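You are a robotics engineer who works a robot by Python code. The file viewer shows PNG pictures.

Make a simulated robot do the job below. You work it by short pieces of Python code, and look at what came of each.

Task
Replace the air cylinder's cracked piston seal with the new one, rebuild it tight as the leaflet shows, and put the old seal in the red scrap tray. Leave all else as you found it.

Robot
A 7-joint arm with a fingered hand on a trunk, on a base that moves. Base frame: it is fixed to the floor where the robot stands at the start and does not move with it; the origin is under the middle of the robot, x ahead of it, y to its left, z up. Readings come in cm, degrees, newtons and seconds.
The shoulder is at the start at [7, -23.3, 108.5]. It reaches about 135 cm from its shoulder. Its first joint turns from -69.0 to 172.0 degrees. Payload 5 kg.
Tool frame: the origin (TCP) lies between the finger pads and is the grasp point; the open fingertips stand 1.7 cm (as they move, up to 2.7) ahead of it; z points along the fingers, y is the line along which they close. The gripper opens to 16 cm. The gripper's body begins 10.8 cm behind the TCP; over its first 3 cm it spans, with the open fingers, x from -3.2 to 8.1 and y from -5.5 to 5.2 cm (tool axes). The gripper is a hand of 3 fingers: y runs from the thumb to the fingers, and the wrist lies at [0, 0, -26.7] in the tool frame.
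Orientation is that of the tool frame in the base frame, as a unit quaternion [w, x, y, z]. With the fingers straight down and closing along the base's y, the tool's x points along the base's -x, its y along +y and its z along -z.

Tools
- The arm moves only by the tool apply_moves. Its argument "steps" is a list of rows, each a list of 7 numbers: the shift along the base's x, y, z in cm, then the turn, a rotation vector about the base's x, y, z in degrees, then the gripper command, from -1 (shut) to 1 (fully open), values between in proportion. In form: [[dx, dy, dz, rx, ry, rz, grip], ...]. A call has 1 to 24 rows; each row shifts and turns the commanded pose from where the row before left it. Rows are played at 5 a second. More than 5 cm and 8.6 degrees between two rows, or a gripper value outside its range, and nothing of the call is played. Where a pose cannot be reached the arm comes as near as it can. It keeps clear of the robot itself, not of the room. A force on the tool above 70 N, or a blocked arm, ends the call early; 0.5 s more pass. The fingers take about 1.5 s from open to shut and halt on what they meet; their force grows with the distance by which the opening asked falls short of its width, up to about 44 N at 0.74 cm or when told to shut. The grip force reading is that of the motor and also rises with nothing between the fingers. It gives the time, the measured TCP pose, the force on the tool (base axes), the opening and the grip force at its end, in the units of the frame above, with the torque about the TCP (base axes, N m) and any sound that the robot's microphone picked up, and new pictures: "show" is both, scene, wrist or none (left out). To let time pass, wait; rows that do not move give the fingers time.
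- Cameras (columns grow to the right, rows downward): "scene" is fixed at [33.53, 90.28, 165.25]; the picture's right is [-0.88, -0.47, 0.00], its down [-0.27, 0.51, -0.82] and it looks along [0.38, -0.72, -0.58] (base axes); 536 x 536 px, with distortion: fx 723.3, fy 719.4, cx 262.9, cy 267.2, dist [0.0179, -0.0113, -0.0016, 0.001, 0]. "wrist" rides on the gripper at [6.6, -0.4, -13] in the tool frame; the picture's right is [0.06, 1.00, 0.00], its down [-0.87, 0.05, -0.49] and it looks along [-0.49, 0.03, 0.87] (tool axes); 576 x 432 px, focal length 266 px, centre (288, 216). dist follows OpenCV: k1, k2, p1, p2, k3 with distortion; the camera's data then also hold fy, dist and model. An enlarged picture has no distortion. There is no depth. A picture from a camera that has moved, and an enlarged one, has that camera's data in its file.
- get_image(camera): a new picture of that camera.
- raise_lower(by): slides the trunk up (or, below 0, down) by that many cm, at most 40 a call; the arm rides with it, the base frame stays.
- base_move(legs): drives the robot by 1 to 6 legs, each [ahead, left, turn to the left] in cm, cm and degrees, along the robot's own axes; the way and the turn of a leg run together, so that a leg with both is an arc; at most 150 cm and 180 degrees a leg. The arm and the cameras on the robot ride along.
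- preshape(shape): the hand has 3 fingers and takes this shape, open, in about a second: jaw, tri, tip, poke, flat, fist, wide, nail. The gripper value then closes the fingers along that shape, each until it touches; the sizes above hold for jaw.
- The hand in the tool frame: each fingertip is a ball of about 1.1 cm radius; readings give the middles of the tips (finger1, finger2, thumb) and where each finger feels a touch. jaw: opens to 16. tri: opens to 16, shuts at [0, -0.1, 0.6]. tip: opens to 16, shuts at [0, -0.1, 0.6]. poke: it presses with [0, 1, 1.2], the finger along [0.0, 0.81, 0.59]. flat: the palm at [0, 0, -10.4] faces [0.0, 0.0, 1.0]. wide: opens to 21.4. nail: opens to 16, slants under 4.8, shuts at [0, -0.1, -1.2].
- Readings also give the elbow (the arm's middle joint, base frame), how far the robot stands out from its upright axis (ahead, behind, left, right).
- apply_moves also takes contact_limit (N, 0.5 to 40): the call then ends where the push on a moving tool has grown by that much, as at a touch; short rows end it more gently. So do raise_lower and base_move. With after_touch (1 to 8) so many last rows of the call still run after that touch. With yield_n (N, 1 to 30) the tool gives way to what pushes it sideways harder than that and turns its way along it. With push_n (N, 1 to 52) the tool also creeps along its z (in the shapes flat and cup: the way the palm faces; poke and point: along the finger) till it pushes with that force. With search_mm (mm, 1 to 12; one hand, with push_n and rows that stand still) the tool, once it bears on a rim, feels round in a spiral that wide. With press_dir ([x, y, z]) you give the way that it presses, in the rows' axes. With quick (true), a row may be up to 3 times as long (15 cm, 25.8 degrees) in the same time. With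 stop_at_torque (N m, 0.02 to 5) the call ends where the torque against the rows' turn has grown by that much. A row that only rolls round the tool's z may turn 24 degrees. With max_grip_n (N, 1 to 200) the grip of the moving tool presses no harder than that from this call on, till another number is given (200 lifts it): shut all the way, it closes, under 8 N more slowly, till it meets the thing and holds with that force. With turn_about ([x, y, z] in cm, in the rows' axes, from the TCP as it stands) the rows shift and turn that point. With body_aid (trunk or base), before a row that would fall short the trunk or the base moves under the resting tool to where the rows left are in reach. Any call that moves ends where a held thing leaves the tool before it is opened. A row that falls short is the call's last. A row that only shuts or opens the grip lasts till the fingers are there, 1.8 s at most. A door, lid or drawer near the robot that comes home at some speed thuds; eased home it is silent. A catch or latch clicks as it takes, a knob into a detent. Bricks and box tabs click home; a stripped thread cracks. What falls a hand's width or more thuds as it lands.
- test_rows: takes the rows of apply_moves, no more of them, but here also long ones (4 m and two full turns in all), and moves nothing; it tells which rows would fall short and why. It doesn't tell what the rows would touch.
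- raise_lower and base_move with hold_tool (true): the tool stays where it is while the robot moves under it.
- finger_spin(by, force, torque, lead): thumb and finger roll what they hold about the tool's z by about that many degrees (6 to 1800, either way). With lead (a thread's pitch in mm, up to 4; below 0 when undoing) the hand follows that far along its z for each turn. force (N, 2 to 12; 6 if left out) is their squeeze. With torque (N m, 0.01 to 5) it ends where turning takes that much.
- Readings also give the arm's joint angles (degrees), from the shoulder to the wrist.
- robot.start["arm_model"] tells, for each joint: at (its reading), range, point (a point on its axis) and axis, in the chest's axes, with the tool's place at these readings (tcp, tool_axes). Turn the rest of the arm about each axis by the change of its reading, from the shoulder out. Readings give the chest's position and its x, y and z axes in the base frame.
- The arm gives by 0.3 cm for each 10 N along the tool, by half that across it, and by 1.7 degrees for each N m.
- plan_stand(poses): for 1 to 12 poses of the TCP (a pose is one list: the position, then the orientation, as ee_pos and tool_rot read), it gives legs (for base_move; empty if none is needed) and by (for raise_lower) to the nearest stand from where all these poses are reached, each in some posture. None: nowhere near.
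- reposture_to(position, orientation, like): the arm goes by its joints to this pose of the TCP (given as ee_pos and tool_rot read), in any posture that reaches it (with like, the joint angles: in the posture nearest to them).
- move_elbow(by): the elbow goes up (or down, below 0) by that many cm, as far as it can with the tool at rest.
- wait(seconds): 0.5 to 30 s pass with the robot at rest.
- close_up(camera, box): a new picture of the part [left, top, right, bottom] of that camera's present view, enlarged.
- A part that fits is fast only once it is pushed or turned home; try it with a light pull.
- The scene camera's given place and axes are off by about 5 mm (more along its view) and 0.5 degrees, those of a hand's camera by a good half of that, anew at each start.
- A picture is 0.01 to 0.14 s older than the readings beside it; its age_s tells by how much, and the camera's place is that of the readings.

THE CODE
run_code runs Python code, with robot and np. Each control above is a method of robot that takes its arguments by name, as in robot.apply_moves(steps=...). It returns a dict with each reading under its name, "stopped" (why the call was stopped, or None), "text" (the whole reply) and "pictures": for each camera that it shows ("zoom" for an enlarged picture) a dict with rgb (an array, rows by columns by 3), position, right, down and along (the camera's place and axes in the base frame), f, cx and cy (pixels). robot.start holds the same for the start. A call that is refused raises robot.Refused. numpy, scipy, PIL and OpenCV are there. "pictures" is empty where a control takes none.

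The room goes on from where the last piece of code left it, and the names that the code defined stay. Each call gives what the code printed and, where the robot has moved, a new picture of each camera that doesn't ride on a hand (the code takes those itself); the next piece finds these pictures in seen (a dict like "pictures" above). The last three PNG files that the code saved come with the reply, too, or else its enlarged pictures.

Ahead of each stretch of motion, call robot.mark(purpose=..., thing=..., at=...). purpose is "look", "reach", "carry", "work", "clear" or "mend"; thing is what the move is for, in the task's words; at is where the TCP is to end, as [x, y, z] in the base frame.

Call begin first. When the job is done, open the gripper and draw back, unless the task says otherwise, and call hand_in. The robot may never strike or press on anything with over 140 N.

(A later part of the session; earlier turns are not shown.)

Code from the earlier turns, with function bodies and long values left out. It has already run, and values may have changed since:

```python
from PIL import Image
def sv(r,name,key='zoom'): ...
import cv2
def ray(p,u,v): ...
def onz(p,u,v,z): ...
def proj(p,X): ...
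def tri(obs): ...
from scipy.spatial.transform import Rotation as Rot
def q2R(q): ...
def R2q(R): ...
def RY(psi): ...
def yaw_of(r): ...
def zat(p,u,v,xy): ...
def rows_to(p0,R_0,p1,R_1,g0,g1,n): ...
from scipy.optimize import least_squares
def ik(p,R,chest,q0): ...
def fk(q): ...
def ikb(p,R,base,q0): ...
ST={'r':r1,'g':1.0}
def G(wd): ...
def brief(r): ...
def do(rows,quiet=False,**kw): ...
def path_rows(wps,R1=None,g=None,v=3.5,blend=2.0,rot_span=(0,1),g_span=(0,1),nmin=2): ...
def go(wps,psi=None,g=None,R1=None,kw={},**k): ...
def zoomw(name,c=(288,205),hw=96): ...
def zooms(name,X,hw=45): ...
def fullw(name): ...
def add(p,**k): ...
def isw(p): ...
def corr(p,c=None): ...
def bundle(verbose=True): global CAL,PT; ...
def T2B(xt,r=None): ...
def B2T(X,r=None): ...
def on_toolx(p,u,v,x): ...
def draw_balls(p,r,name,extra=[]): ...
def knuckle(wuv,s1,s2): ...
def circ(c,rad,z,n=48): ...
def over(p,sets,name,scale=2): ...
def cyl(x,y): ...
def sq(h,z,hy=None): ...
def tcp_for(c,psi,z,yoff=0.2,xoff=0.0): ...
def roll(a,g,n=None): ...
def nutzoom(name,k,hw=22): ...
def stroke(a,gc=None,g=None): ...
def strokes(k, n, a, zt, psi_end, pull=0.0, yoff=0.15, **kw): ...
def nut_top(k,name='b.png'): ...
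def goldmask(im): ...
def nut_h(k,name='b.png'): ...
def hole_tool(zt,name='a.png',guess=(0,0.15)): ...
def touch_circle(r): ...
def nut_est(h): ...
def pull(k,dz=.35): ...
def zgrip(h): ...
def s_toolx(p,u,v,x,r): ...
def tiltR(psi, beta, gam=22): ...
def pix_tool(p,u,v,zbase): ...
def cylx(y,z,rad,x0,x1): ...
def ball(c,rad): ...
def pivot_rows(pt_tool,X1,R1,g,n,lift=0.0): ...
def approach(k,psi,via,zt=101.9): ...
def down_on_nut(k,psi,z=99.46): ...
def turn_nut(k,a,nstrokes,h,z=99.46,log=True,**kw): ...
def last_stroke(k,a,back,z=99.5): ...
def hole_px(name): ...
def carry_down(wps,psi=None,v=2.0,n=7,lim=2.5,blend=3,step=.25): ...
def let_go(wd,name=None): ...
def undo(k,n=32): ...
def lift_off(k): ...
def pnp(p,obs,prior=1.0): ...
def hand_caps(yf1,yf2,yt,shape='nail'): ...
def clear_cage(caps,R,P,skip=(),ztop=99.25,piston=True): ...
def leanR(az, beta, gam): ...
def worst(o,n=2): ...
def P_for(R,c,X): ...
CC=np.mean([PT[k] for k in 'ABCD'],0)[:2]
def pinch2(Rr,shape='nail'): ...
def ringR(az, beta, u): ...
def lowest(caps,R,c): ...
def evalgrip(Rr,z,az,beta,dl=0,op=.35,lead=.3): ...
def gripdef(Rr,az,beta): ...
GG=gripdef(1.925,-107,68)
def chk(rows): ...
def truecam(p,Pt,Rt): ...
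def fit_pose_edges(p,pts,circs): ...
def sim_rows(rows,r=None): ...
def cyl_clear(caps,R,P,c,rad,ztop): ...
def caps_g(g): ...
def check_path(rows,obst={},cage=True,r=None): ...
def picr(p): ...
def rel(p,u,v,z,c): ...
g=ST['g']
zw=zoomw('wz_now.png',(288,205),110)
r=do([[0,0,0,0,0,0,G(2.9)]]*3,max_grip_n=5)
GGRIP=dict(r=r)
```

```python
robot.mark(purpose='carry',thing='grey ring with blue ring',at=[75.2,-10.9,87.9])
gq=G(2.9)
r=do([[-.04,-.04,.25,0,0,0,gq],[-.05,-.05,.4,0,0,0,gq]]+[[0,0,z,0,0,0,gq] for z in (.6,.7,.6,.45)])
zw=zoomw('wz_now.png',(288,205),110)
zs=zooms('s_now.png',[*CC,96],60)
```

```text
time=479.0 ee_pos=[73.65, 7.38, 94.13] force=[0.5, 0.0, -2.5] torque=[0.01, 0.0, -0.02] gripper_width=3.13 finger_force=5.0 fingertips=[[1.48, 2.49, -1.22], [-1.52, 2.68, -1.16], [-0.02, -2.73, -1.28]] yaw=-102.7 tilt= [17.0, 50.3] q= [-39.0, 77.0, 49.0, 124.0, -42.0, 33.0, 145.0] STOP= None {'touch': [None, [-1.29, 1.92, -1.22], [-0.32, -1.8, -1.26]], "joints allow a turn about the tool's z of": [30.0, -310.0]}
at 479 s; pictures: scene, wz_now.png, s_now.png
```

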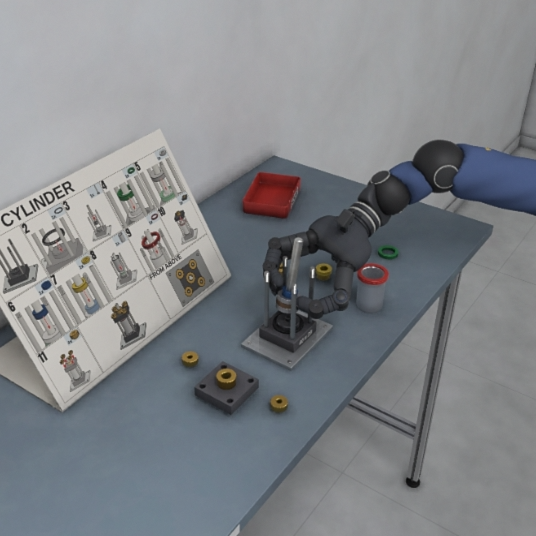

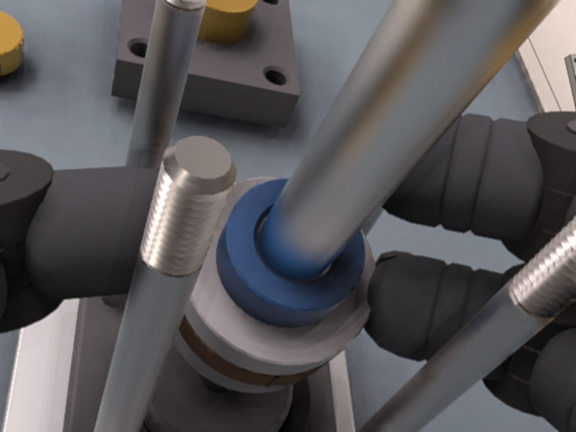

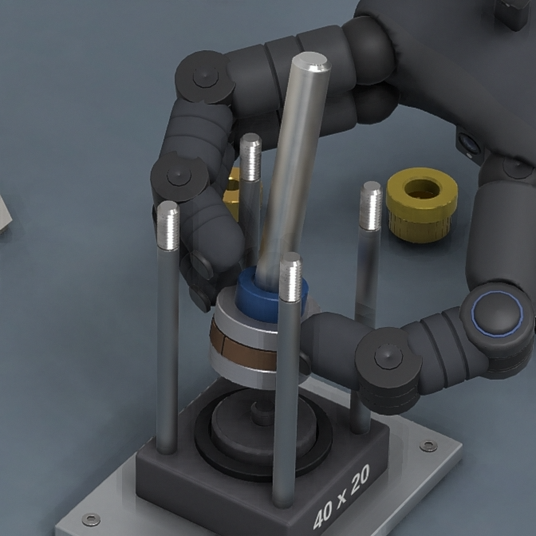

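```python
PW=fullw('w_now.png')
ZS1=zooms('s_a.png',[*CC,91.5],28)
ZS2=zooms('s_b.png',[73,5,100],40)
```

```text
at 479 s; pictures: w_now.png, s_a.png, s_b.png
```

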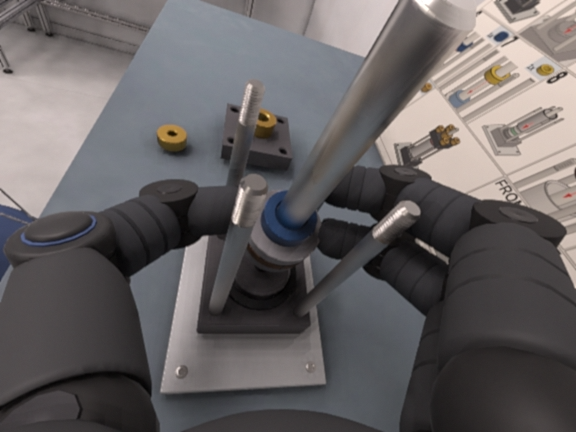

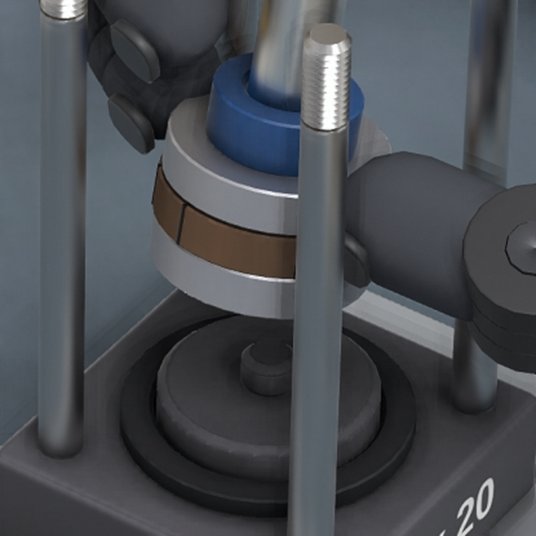

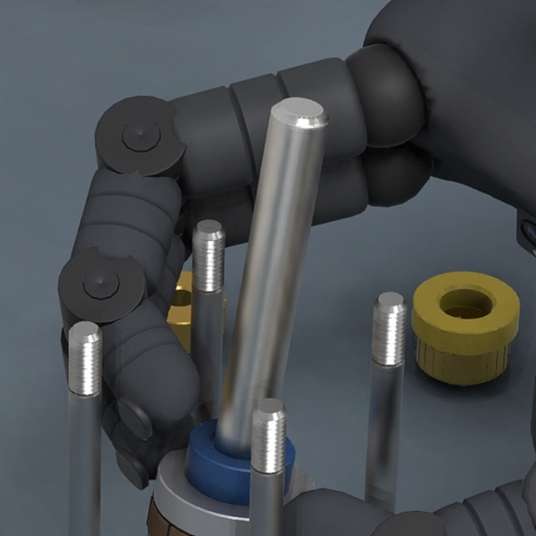

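```python
def plane(p,a,b):
    o,d1=ray(p,*a);_,d2=ray(p,*b);n=np.cross(d1,d2);n/=np.linalg.norm(n);return o,n
def axis2(pl1,pl2,z):
    (o1,n1),(o2,n2)=pl1,pl2;d=np.cross(n1,n2);d*=np.sign(d[2])/np.linalg.norm(d)
    X=np.linalg.solve(np.array([n1,n2,[0,0,1]]),[n1@o1,n2@o2,z]);return X,d
def ring3(X,d,rad,n=48):
    a=np.cross(d,[1,0,0.]);a/=np.linalg.norm(a);b=np.cross(d,a);t=np.linspace(0,2*np.pi,n,endpoint=False)
    return X+rad*(np.outer(np.cos(t),a)+np.outer(np.sin(t),b))
Pt,Rt,x,err=pnp(PW,[(PT['A'],254,183),(PT['D'],409,209),(PT['B'],256,87)]);print(Pt,x,err)
cw=truecam(PW,Pt,Rt)
Xa,da=axis2(plane(cw,(291,214),(440,17)),plane(corr(ZS2),(234,448),(301,110)),93.85)
print(Xa,da,np.degrees(np.arccos(da[2])))
sets=[ring3(Xa+da*h,da,rr) for h,rr in[(1.35,1.3),(.35,1.925),(-.45,1.925),(-2.05,1.925),(10.52,.6)]]+[circ(CC,.45,89.4)]
over(ZS1,sets,'o1.png',1.5);over(ZS2,sets,'o2.png',1.5)
im=PW['rgb'].copy();im=cv2.resize(im,None,fx=2,fy=2,interpolation=cv2.INTER_CUBIC)
for X in sets+[ring3(Xa+da*h,da,.7) for h in(3,6,9)]:
    for u,v in proj(cw,X): cv2.circle(im,(int(2*u+.5),int(2*v+.5)),1,(255,0,255),-1)
Image.fromarray(im).save('o3.png')
```

```text
[73.71279449  7.33208503 94.20634695] [ 0.06 -0.05  0.08  0.09  0.1   0.08] 1.1
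[73.45229987  6.2766691  93.85      ] [-0.05748492 -0.22430556  0.97282193] 13.38861088600117
at 479 s; pictures: o1.png, o2.png, o3.png
```

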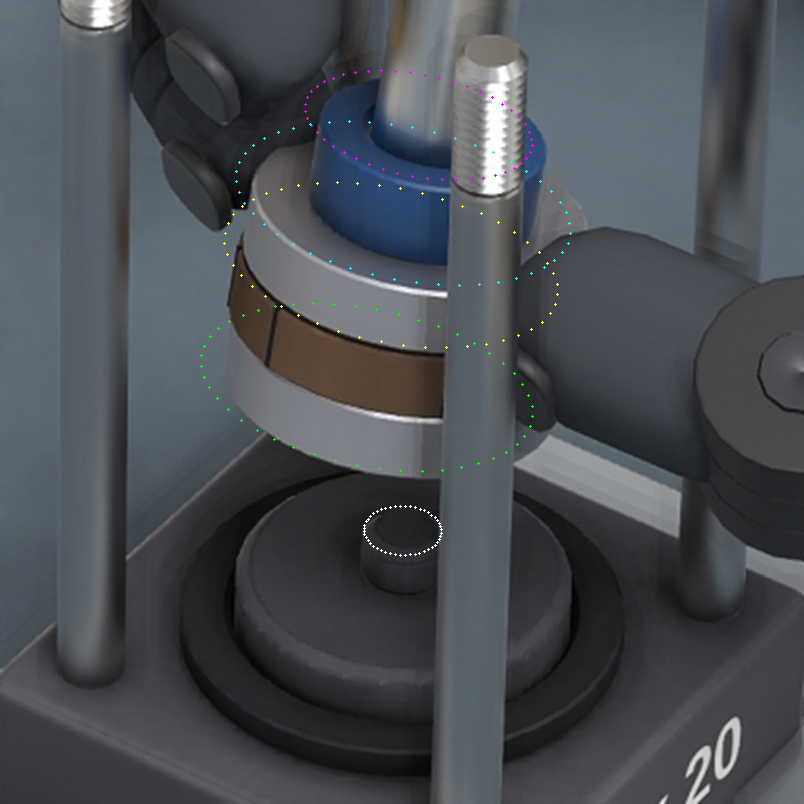

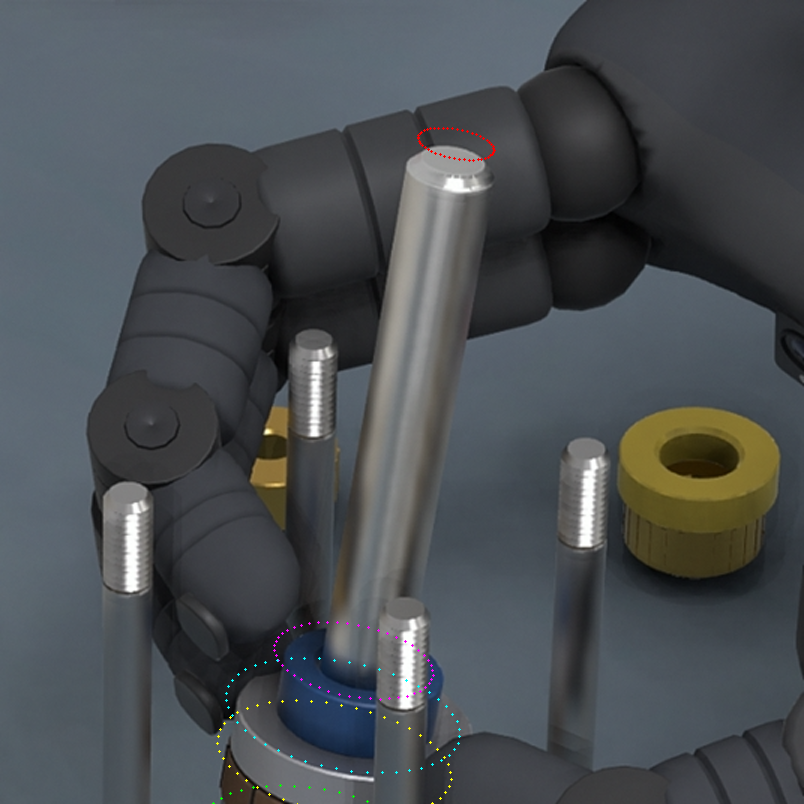

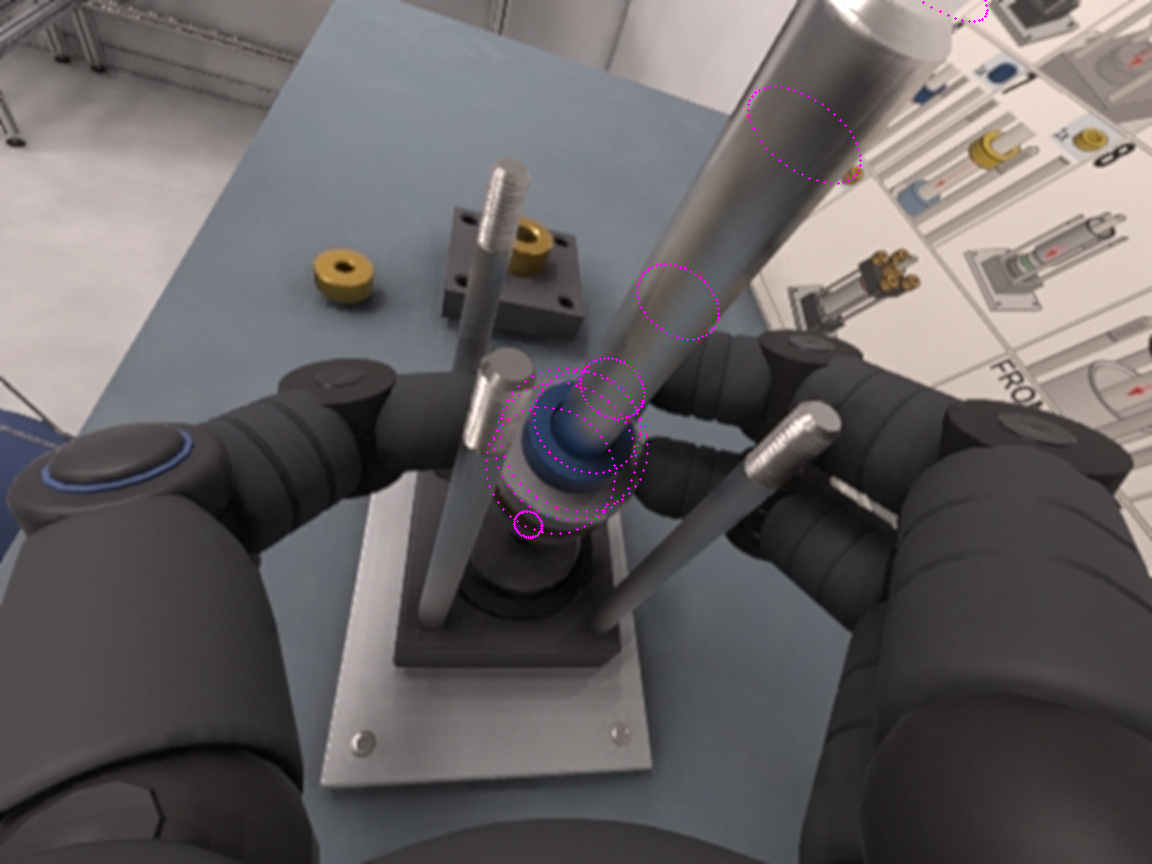

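```python
def cdist(cam,X,d,rad,pts):
    P=proj(cam,ring3(X,d,rad,720));return np.array([np.linalg.norm(P-np.array(q),axis=1).min() for q in pts])
def fit_piston(circs,pts,x0):
    def f(x):
        X=x[:3];d=np.array([x[3],x[4],1.]);d/=np.linalg.norm(d)
        res=[cdist(c,X+d*h,d,rr,q) for c,h,rr,q in circs]+[2*(proj(c,X+d*h)[0]-q) for c,h,q in pts]
        return np.concatenate(res)
    s=least_squares(f,x0,diff_step=None,x_scale=[.1,.1,.1,.01,.01],method='trf',jac='3-point');d=np.array([s.x[3],s.x[4],1.]);d/=np.linalg.norm(d)
    return s.x[:3],d,s.fun.round(1)
# heights measured from the flange bottom (88.8 when seated)
c1=corr(ZS1);c2=corr(ZS2);czw=truecam(zw,Pt,Rt)
print(zw['position'],PW['position'])
circs=[(c1,2.37,1.925,[(175,152),(200,176),(250,192),(295,197),(392,152)]),(c1,1.6,1.93,[(185,203),(240,228),(295,236)]),(c1,.8,1.94,[(180,244),(240,270),(295,279)]),(c1,0.03,1.925,[(175,288),(230,311),(290,318)])]
pts=[(c2,12.57,(301,108)),(c1,3.4,(288,103)),(czw,3.4,(294,245)),(cw,12.57,(448,2))]
Xf,df,res=fit_piston(circs,pts,[73.4,6.5,91.8,-.06,-.2]);print(Xf,df,np.degrees(np.arccos(df[2])),res)
sets=[ring3(Xf+df*h,df,rr) for h,rr in[(3.4,1.3),(2.4,1.925),(1.6,1.925),(0,1.925),(12.57,.55)]]+[circ(CC,.47,89.4)]
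over(ZS1,sets,'o1.png',1.5)
def overc(p,cam,sets,name,scale=1.5):
    im=cv2.resize(p['rgb'],None,fx=scale,fy=scale,interpolation=cv2.INTER_CUBIC)
    cols=[(255,0,255),(0,255,255),(255,255,0),(0,255,0),(255,0,0),(255,255,255)]
    for i,X in enumerate(sets):
        for u,v in proj(cam,X): cv2.circle(im,(int(round((u+.5)*scale-.5)),int(round((v+.5)*scale-.5))),1,cols[i%6],-1)
    Image.fromarray(im).save(name)
overc(zw,czw,sets,'o2.png');overc(PW,cw,sets+[ring3(Xf+df*h,df,.7) for h in(6,9,12.4)],'o3.png',2)
print('pinch',Pt+Rt.apply(GG['c']),'piston at pinch',Xf+df*2.05)
```

```text
[ 68.35  -0.93 104.69] [ 68.35  -0.93 104.69]
[73.38620284  6.48352611 91.5341033 ] [-0.04368902 -0.1970291   0.97942371] 11.643101023795532 [  0.7   1.8   3.1   5.9   1.9   3.7   5.8   7.    5.    6.9   5.3   1.4
   3.8   5.    2.1  -4.    3.5 -17.5  -1.1   4.    2.7  -2.7]
pinch [73.4567004   5.93028816 93.97800607] piston at pinch [73.29664035  6.07961647 93.5419219 ]
at 479 s; pictures: o1.png, o2.png, o3.png
```

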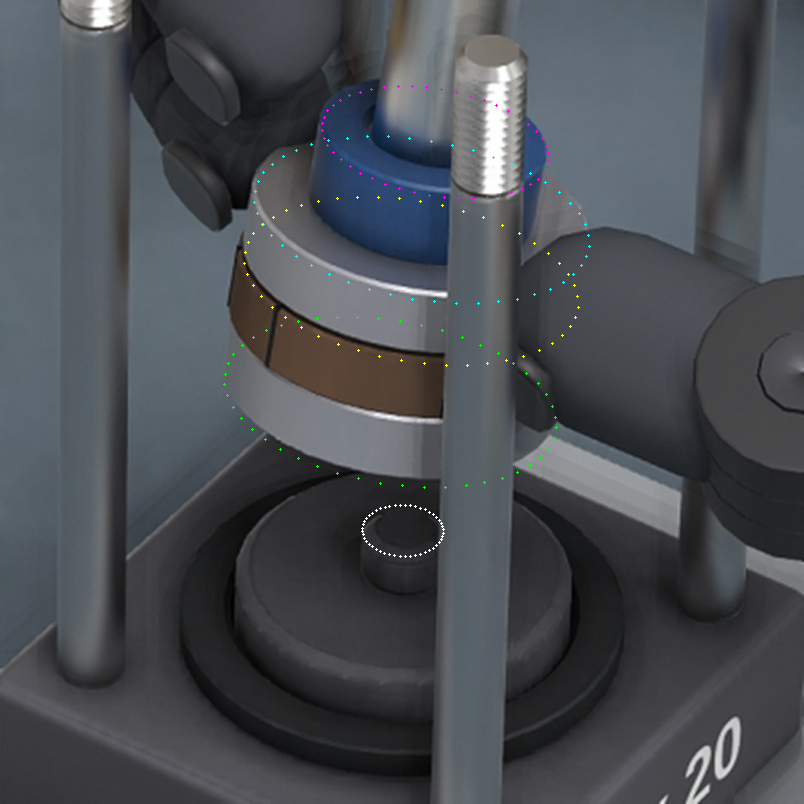

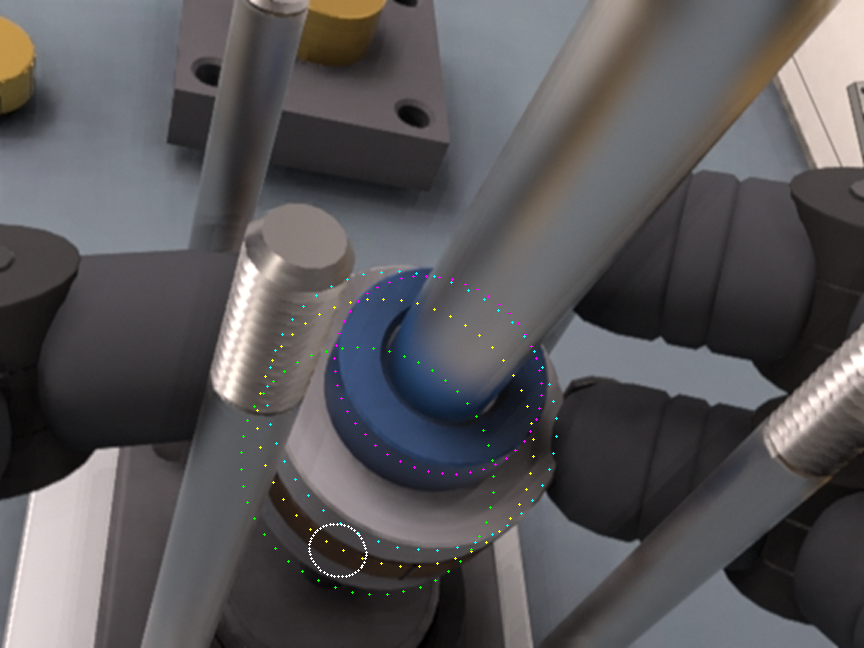

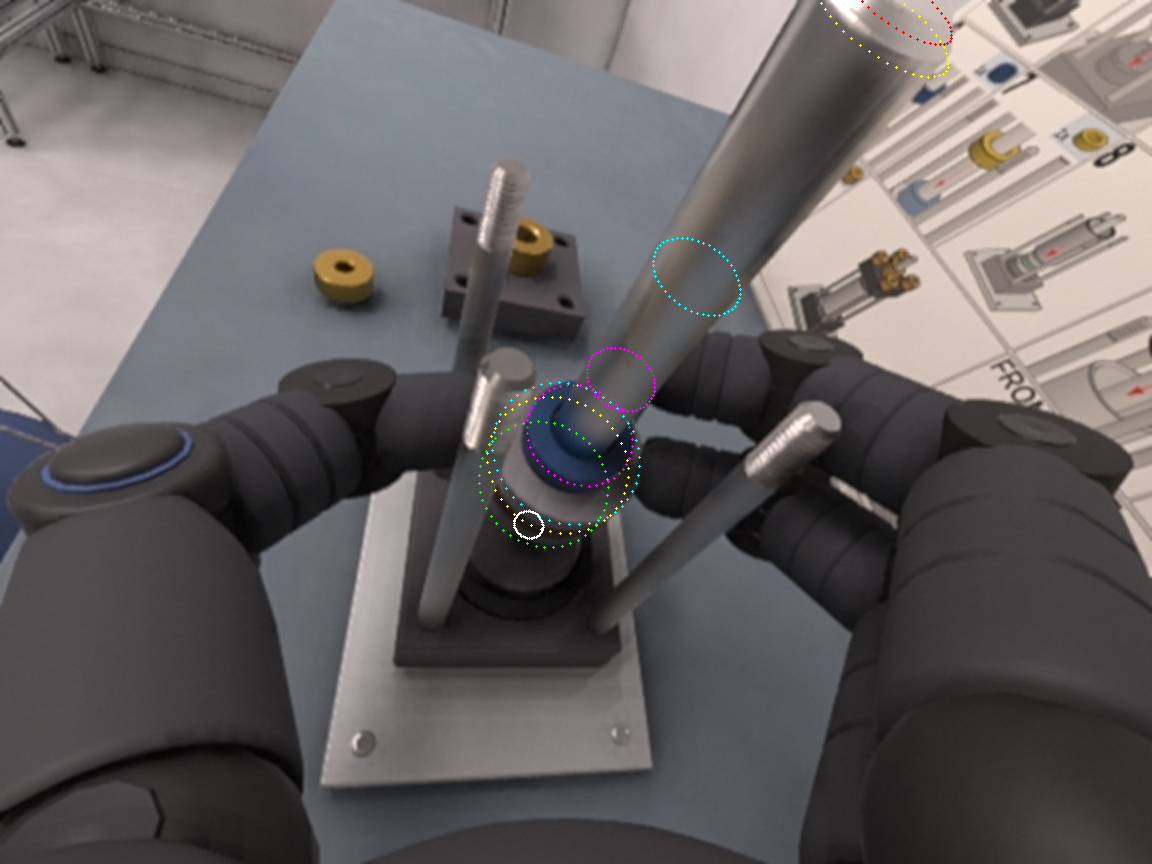

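```python
def f(x):
    X=x[:3];d=np.array([x[3],x[4],1.]);d/=np.linalg.norm(d);L=x[5];og=np.array([x[6],x[7],0])
    res=[cdist(c1,X+og+d*2.37,d,1.925,circs[0][3]),cdist(c1,X+og+d*1.6,d,1.925,circs[1][3]),cdist(c1,X+d*.8,d,1.94,circs[2][3]),cdist(c1,X+d*.03,d,1.925,circs[3][3]+[(153,235)][:0])]
    res+=[2*(proj(c2,X+d*L)[0]-[301,108]),(proj(cw,X+d*L)[0]-[448,2])*.7]
    res+=[cdist(czw,X+og+d*2.37,d,1.925,[(374,270),(352,325),(290,361),(230,350),(196,310),(250,180)])]
    res+=[(proj(c1,X+og+d*3.4)[0]-[288,103])*.5,(proj(czw,X+og+d*3.4)[0]-[294,245])*.5,og[:2]/.03]
    return np.concatenate(res)
s=least_squares(f,[73.4,6.45,91.75,-.05,-.2,12.4,0,0],x_scale=[.1,.1,.1,.01,.01,.1,.1,.1],jac='3-point');print(s.x.round(3),s.fun.round(1))
Xf=s.x[:3];df=np.array([s.x[3],s.x[4],1.]);df/=np.linalg.norm(df);og=np.array([*s.x[6:8],0])
print(np.degrees(np.arccos(df[2])))
sets=[ring3(Xf+df*h+o,df,rr) for h,rr,o in[(3.4,1.3,og),(2.4,1.925,og),(1.6,1.925,og),(0,1.925,0),(s.x[5],.55,0)]]+[circ(CC,.47,89.4)]
over(ZS1,sets,'o1.png',1.5);overc(zw,czw,sets,'o2.png')
# the seated state for comparison
zs_seat=zs
print(onz(corr(GGRIP['zw']),299,220,92.2))
```

```text
[ 7.3393e+01  6.4900e+00  9.1639e+01 -4.4000e-02 -2.0200e-01  1.2426e+01
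 -5.0000e-03  3.1000e-02] [ 2.1  4.5  0.4  2.1  1.5  1.2  2.3  3.1  1.5  2.3  0.6  2.2  0.7  0.2
 -0.3 -0.5 -0.3  0.6  3.2  5.5  1.3  3.6  1.9  2.6  0.4 -6.3  0.5 -1.5
 -0.2  1. ]
11.666748613012434
[73.31615255  6.14502263 92.2       ]
at 479 s; pictures: o1.png, o2.png
```

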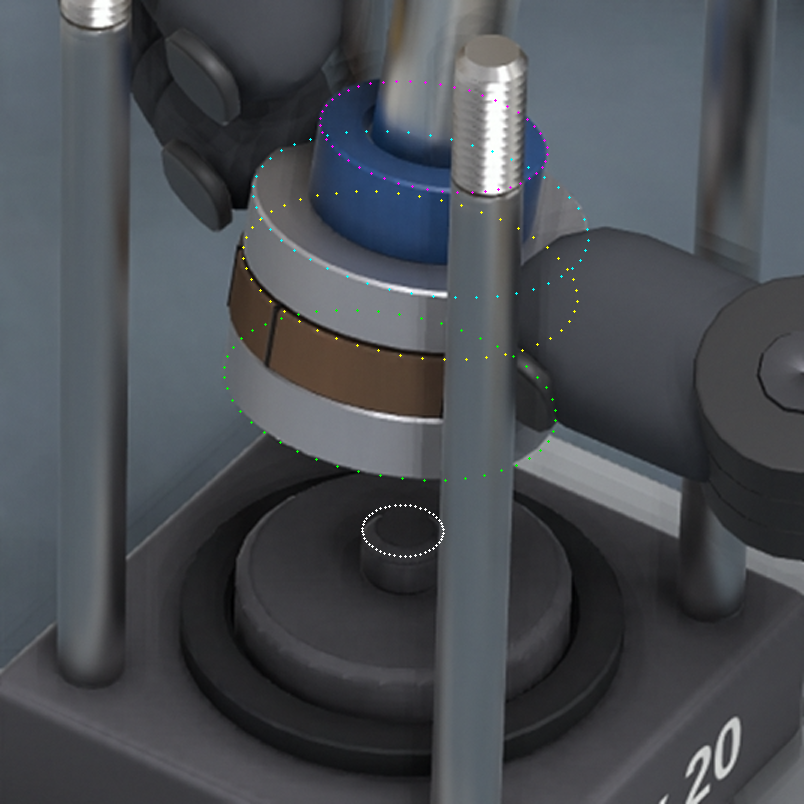

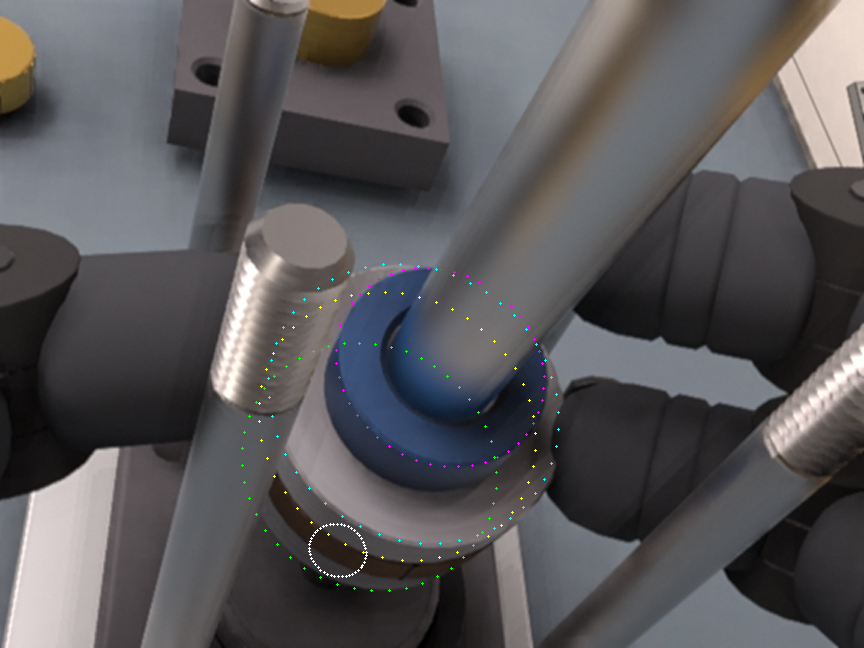

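```python
ptf=Rt.inv().apply(Xf-Pt);dft=Rt.inv().apply(df)
axu=np.cross(df,[0,0,1.]);axu/=np.linalg.norm(axu)
for ang in (6,8,10,11.7):
    R1=Rot.from_rotvec(axu*ang,degrees=True)*Rt
    P1=np.array([*CC,88.8])-R1.apply(ptf)
    o=clear_cage(hand_caps(2.5,2.68,2.73),R1,P1);o2=clear_cage(hand_caps(3.13,3.13,3.3),R1,P1)
    o={k:min(o[k],o2[k]) for k in o}
    print(ang,P1.round(2),sorted([(round(float(v),2),k) for k,v in o.items()])[:6])
print(axu)
```

```text
6 [73.71  7.26 91.26] [(0.38, 'f1n-C'), (0.46, 'f2d-D'), (0.55, 'f1d-C'), (0.62, 'f1d-rod'), (0.8, 'tn-B'), (0.82, 'td-rod')]
8 [73.73  7.34 91.22] [(0.22, 'f1n-C'), (0.38, 'f1d-C'), (0.54, 'f2d-D'), (0.69, 'f1d-rod'), (0.72, 'tn-B'), (0.82, 'td-rod')]
10 [73.75  7.42 91.17] [(0.07, 'f1n-C'), (0.21, 'f1d-C'), (0.63, 'f2d-D'), (0.64, 'tn-B'), (0.77, 'f1d-rod'), (0.77, 'td-B')]
11.7 [73.77  7.49 91.13] [(-0.05, 'f1n-C'), (0.07, 'f1d-C'), (0.58, 'tn-B'), (0.65, 'f1p-D'), (0.7, 'f2d-D'), (0.7, 'td-B')]
[-0.97674324  0.2144123   0.        ]
at 479 s; pictures: none, as the robot has not moved
```

```python
robot.mark(purpose='mend',thing='piston back onto its pin',at=[73.7,7.3,91.25])
R1=Rot.from_rotvec(axu*7.5,degrees=True)*q2R(ST['r']['tool_rot'])
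X1=T2B(ptf)+(np.array([CC[0]+.03,CC[1]+.03,90.0])-Xf)
rows=pivot_rows(ptf,X1,R1,gq,7);print(np.round(rows,2))
r=do(rows)
PW=fullw('w_now.png');zw=zoomw('wz_now.png',(288,205),110)
ZS1=zooms('s_a.png',[*CC,91.5],28)
ZS2=zooms('s_b.png',[73,5,100],40)
```

```text
[[ 0.    0.   -0.17 -0.73  0.16 -0.   -0.64]
 [ 0.01  0.   -0.25 -1.05  0.23 -0.   -0.64]
 [ 0.01  0.   -0.3  -1.24  0.27 -0.   -0.64]
 [ 0.01  0.   -0.32 -1.3   0.29 -0.   -0.64]
 [ 0.01  0.   -0.3  -1.24  0.27 -0.   -0.64]
 [ 0.01  0.   -0.26 -1.05  0.23 -0.   -0.64]
 [ 0.    0.   -0.18 -0.73  0.16 -0.   -0.64]]
time=479.8 ee_pos=[73.56, 7.52, 94.15] force=[-0.4, -0.8, 0.5] torque=[0.01, 0.0, 0.02] gripper_width=2.79 finger_force=0.1 fingertips=[[1.57, 2.54, -1.09], [-1.52, 2.48, -1.1], [0.02, -2.57, -1.31]] yaw=-102.5 tilt= [17.1, 50.3] q= [-39.0, 77.0, 49.0, 125.0, -43.0, 33.0, 144.0] STOP= stopped in row 2: the held thing left the tool; the commanded pose is now the measured one {"joints allow a turn about the tool's z of": [30.0, -310.0], 'stopped in row 2': 'the held thing left the tool; the commanded pose is now the measured one'}
at 480 s; pictures: scene, wz_now.png, s_a.png, s_b.png
```

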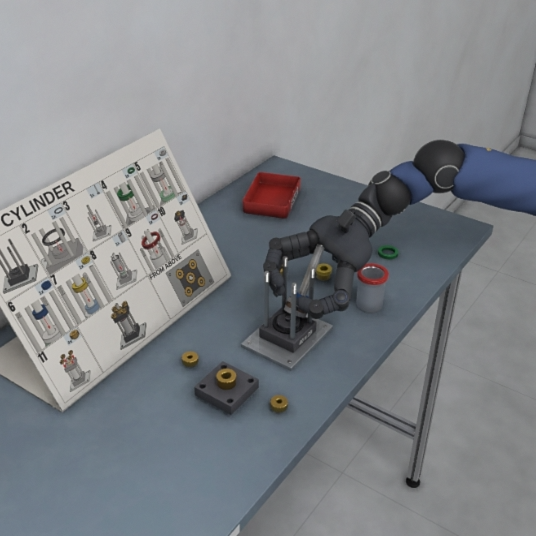

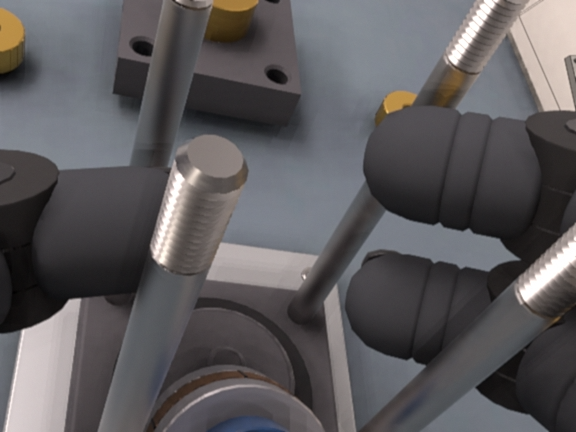

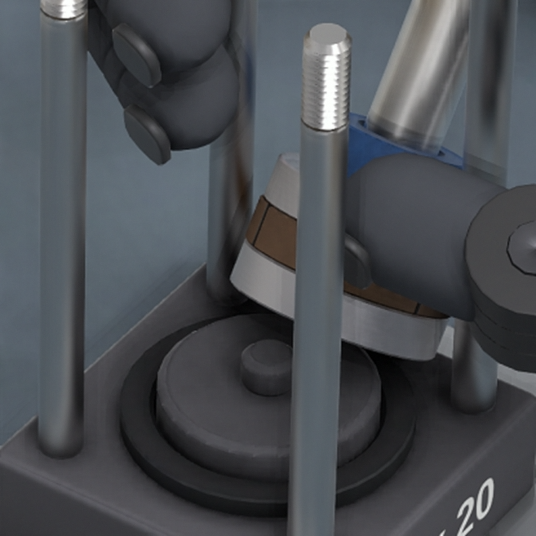

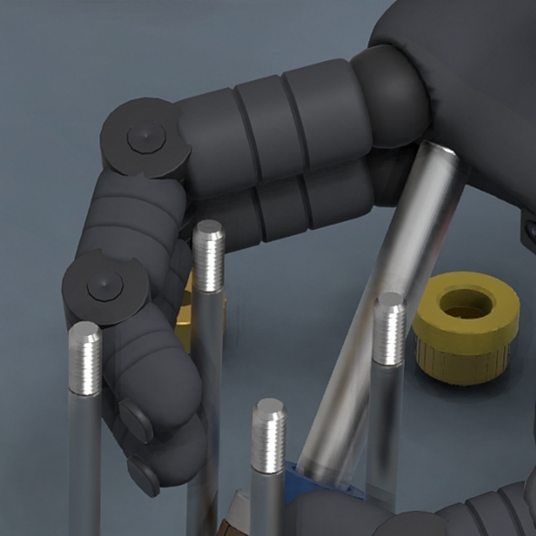

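```python
PW=fullw('w_now.png')
ZS1=zooms('s_a.png',[73,4.5,91],36)
ZS2=zooms('s_b.png',[73,2,95],70)
```

```text
at 480 s; pictures: w_now.png, s_a.png, s_b.png
```

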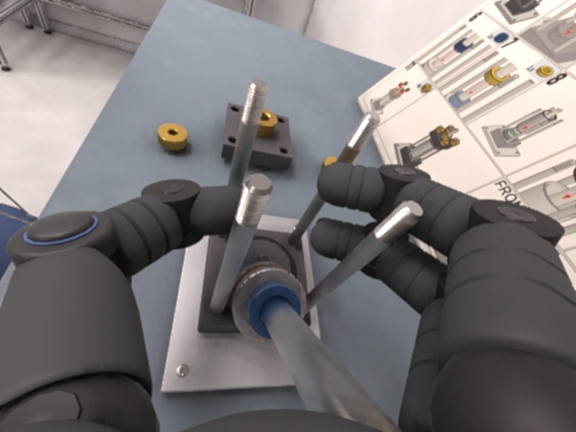

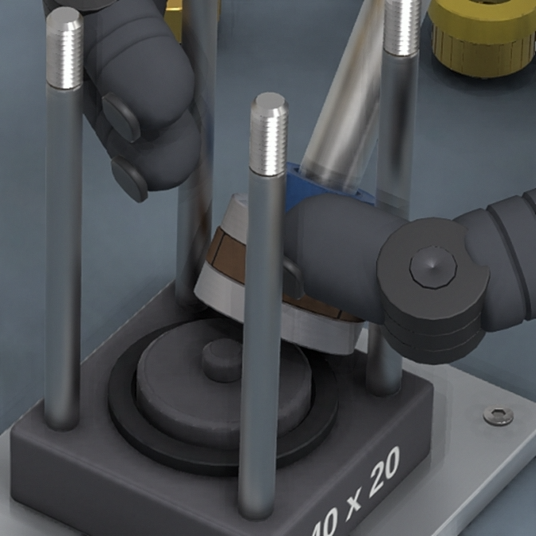

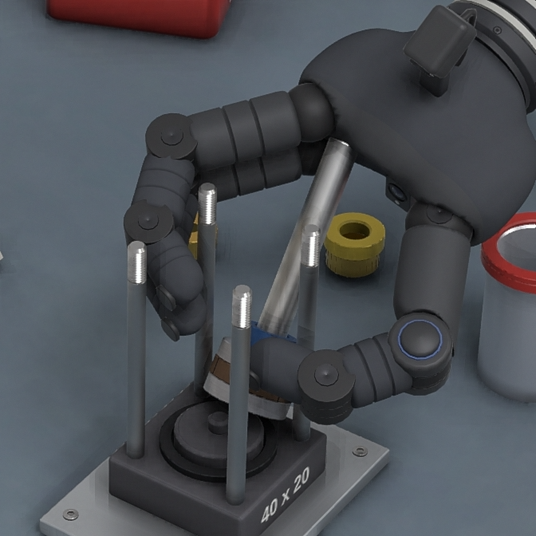

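```python
ZW2=zoomw('wz_now.png',(275,300),72)
ZS3=zooms('s_c.png',[72.3,-1.5,99],22)
ZS4=zooms('s_d.png',[73,4.3,89.6],24)
```

```text
at 480 s; pictures: wz_now.png, s_c.png, s_d.png
```

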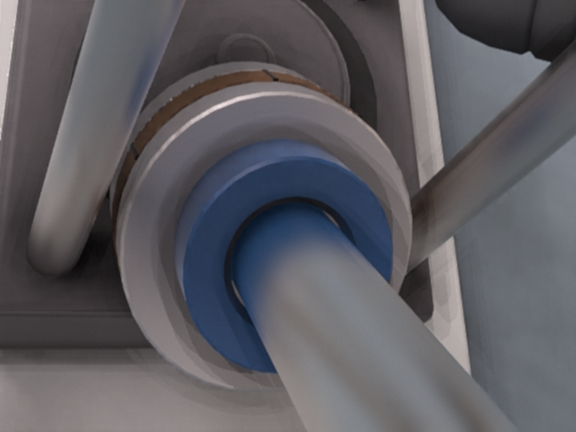

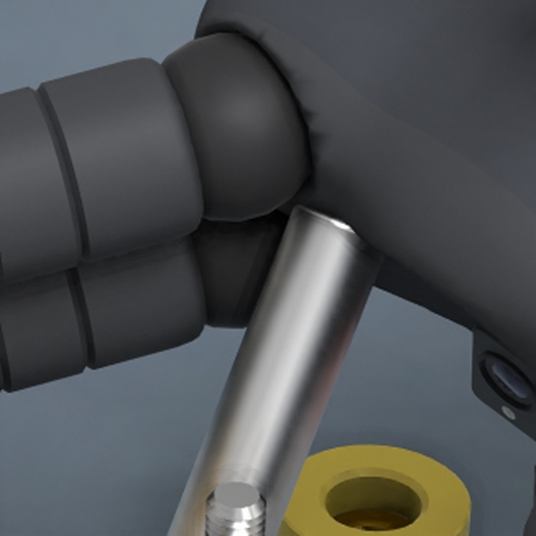

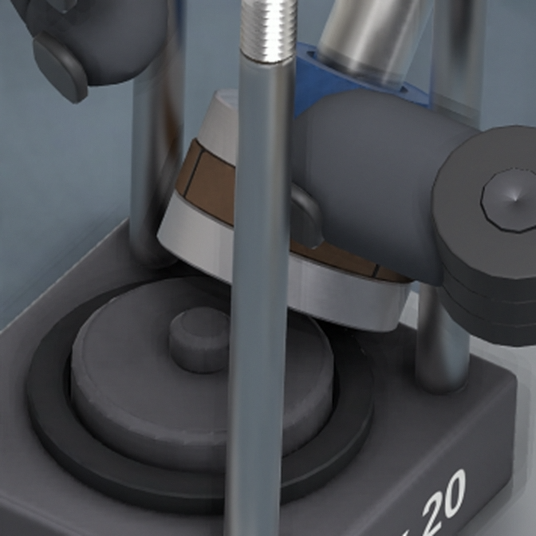

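```python
Pt,Rt,x,err=pnp(PW,[(PT['A'],260,183),(PT['D'],412,208),(PT['B'],259,88),(PT['C'],373,118)]);print(Pt,x,err)
cw=truecam(PW,Pt,Rt);cz=truecam(ZW2,Pt,Rt);c3=corr(ZS3);c4=corr(ZS4)
def f(x):
    X=x[:3];d=np.array([x[3],x[4],1.]);d/=np.linalg.norm(d);L=x[5];og=np.array([x[6],x[7],0]);og=og-d*(og@d)
    res=[cdist(c4,X+d*.03,d,1.925,[(159,245),(200,269),(290,306),(350,326),(392,330)]),
         cdist(c4,X+d*.8,d,1.925,[(176,190),(225,221),(300,255),(370,277),(410,283)]),
         cdist(cz,X+og+d*2.37,d,1.925,[(117,240),(150,158),(220,105),(280,93),(350,118),(400,175),(412,235),(140,330),(200,381)]),
         (proj(cz,X+og+d*3.4)[0]-[289,265])*.5,(proj(c3,X+d*L)[0]-[339,229])*1.0,og[:2]/.04,[(L-12.45)/.03]]
    return np.concatenate(res)
s=least_squares(f,[73.1,4.3,88.9,-.05,-.55,12.45,0,0],x_scale=[.1,.1,.1,.01,.01,.1,.1,.1],jac='3-point');print(s.x.round(3),s.fun.round(1))
Xf=s.x[:3];df=np.array([s.x[3],s.x[4],1.]);df/=np.linalg.norm(df);LP=s.x[5]
print('tilt',np.degrees(np.arccos(df[2])),'az',np.degrees(np.arctan2(df[1],df[0])),'top',Xf+df*LP)
print('tool: foot',Rt.inv().apply(Xf-Pt),'top',Rt.inv().apply(Xf+df*LP-Pt),'dir',Rt.inv().apply(df))
print('low edge',ring3(Xf,df,1.925)[np.argmin(ring3(Xf,df,1.925)[:,2])])
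sets=[ring3(Xf+df*h,df,rr) for h,rr in[(3.4,1.3),(2.4,1.925),(.8,1.925),(0,1.925),(LP,.7)]]+[circ(CC,1.9,88.8),circ(CC,2.5,88.1)]
over(ZS4,sets,'o1.png',1.5);overc(PW,cw,sets+[ring3(Xf+df*h,df,.7) for h in(6,8,10)],'o3.png',2);overc(ZW2,cz,sets,'o2.png')
```

```text
[73.51156949  7.54892716 94.31578725] [-0.05  0.03  0.17  0.14  0.16 -0.04] 2.2
[ 7.3021e+01  4.2390e+00  8.8899e+01 -1.1400e-01 -6.9900e-01  1.2274e+01
 -7.0000e-02 -1.3000e-02] [ 2.5  0.8  0.5  0.7  0.7  0.9  2.4  0.5  1.   0.5  2.8  1.8  0.6  0.4
  2.8  1.5  3.8  0.2  0.3 -0.8  1.5  1.1 -2.5 -1.7 -0.1 -5.9]
tilt 35.2928661117553 az -99.23975017889734 top [71.88277986 -2.76092666 98.91694274]
tool: foot [-6.17887502 -1.14942353 -1.02249065] top [ -0.09147835   1.809119   -11.26212207] dir [ 0.49594493  0.24103475 -0.83423071]
low edge [72.77126604  2.68747638 87.78632976]
at 480 s; pictures: o1.png, o3.png, o2.png
```

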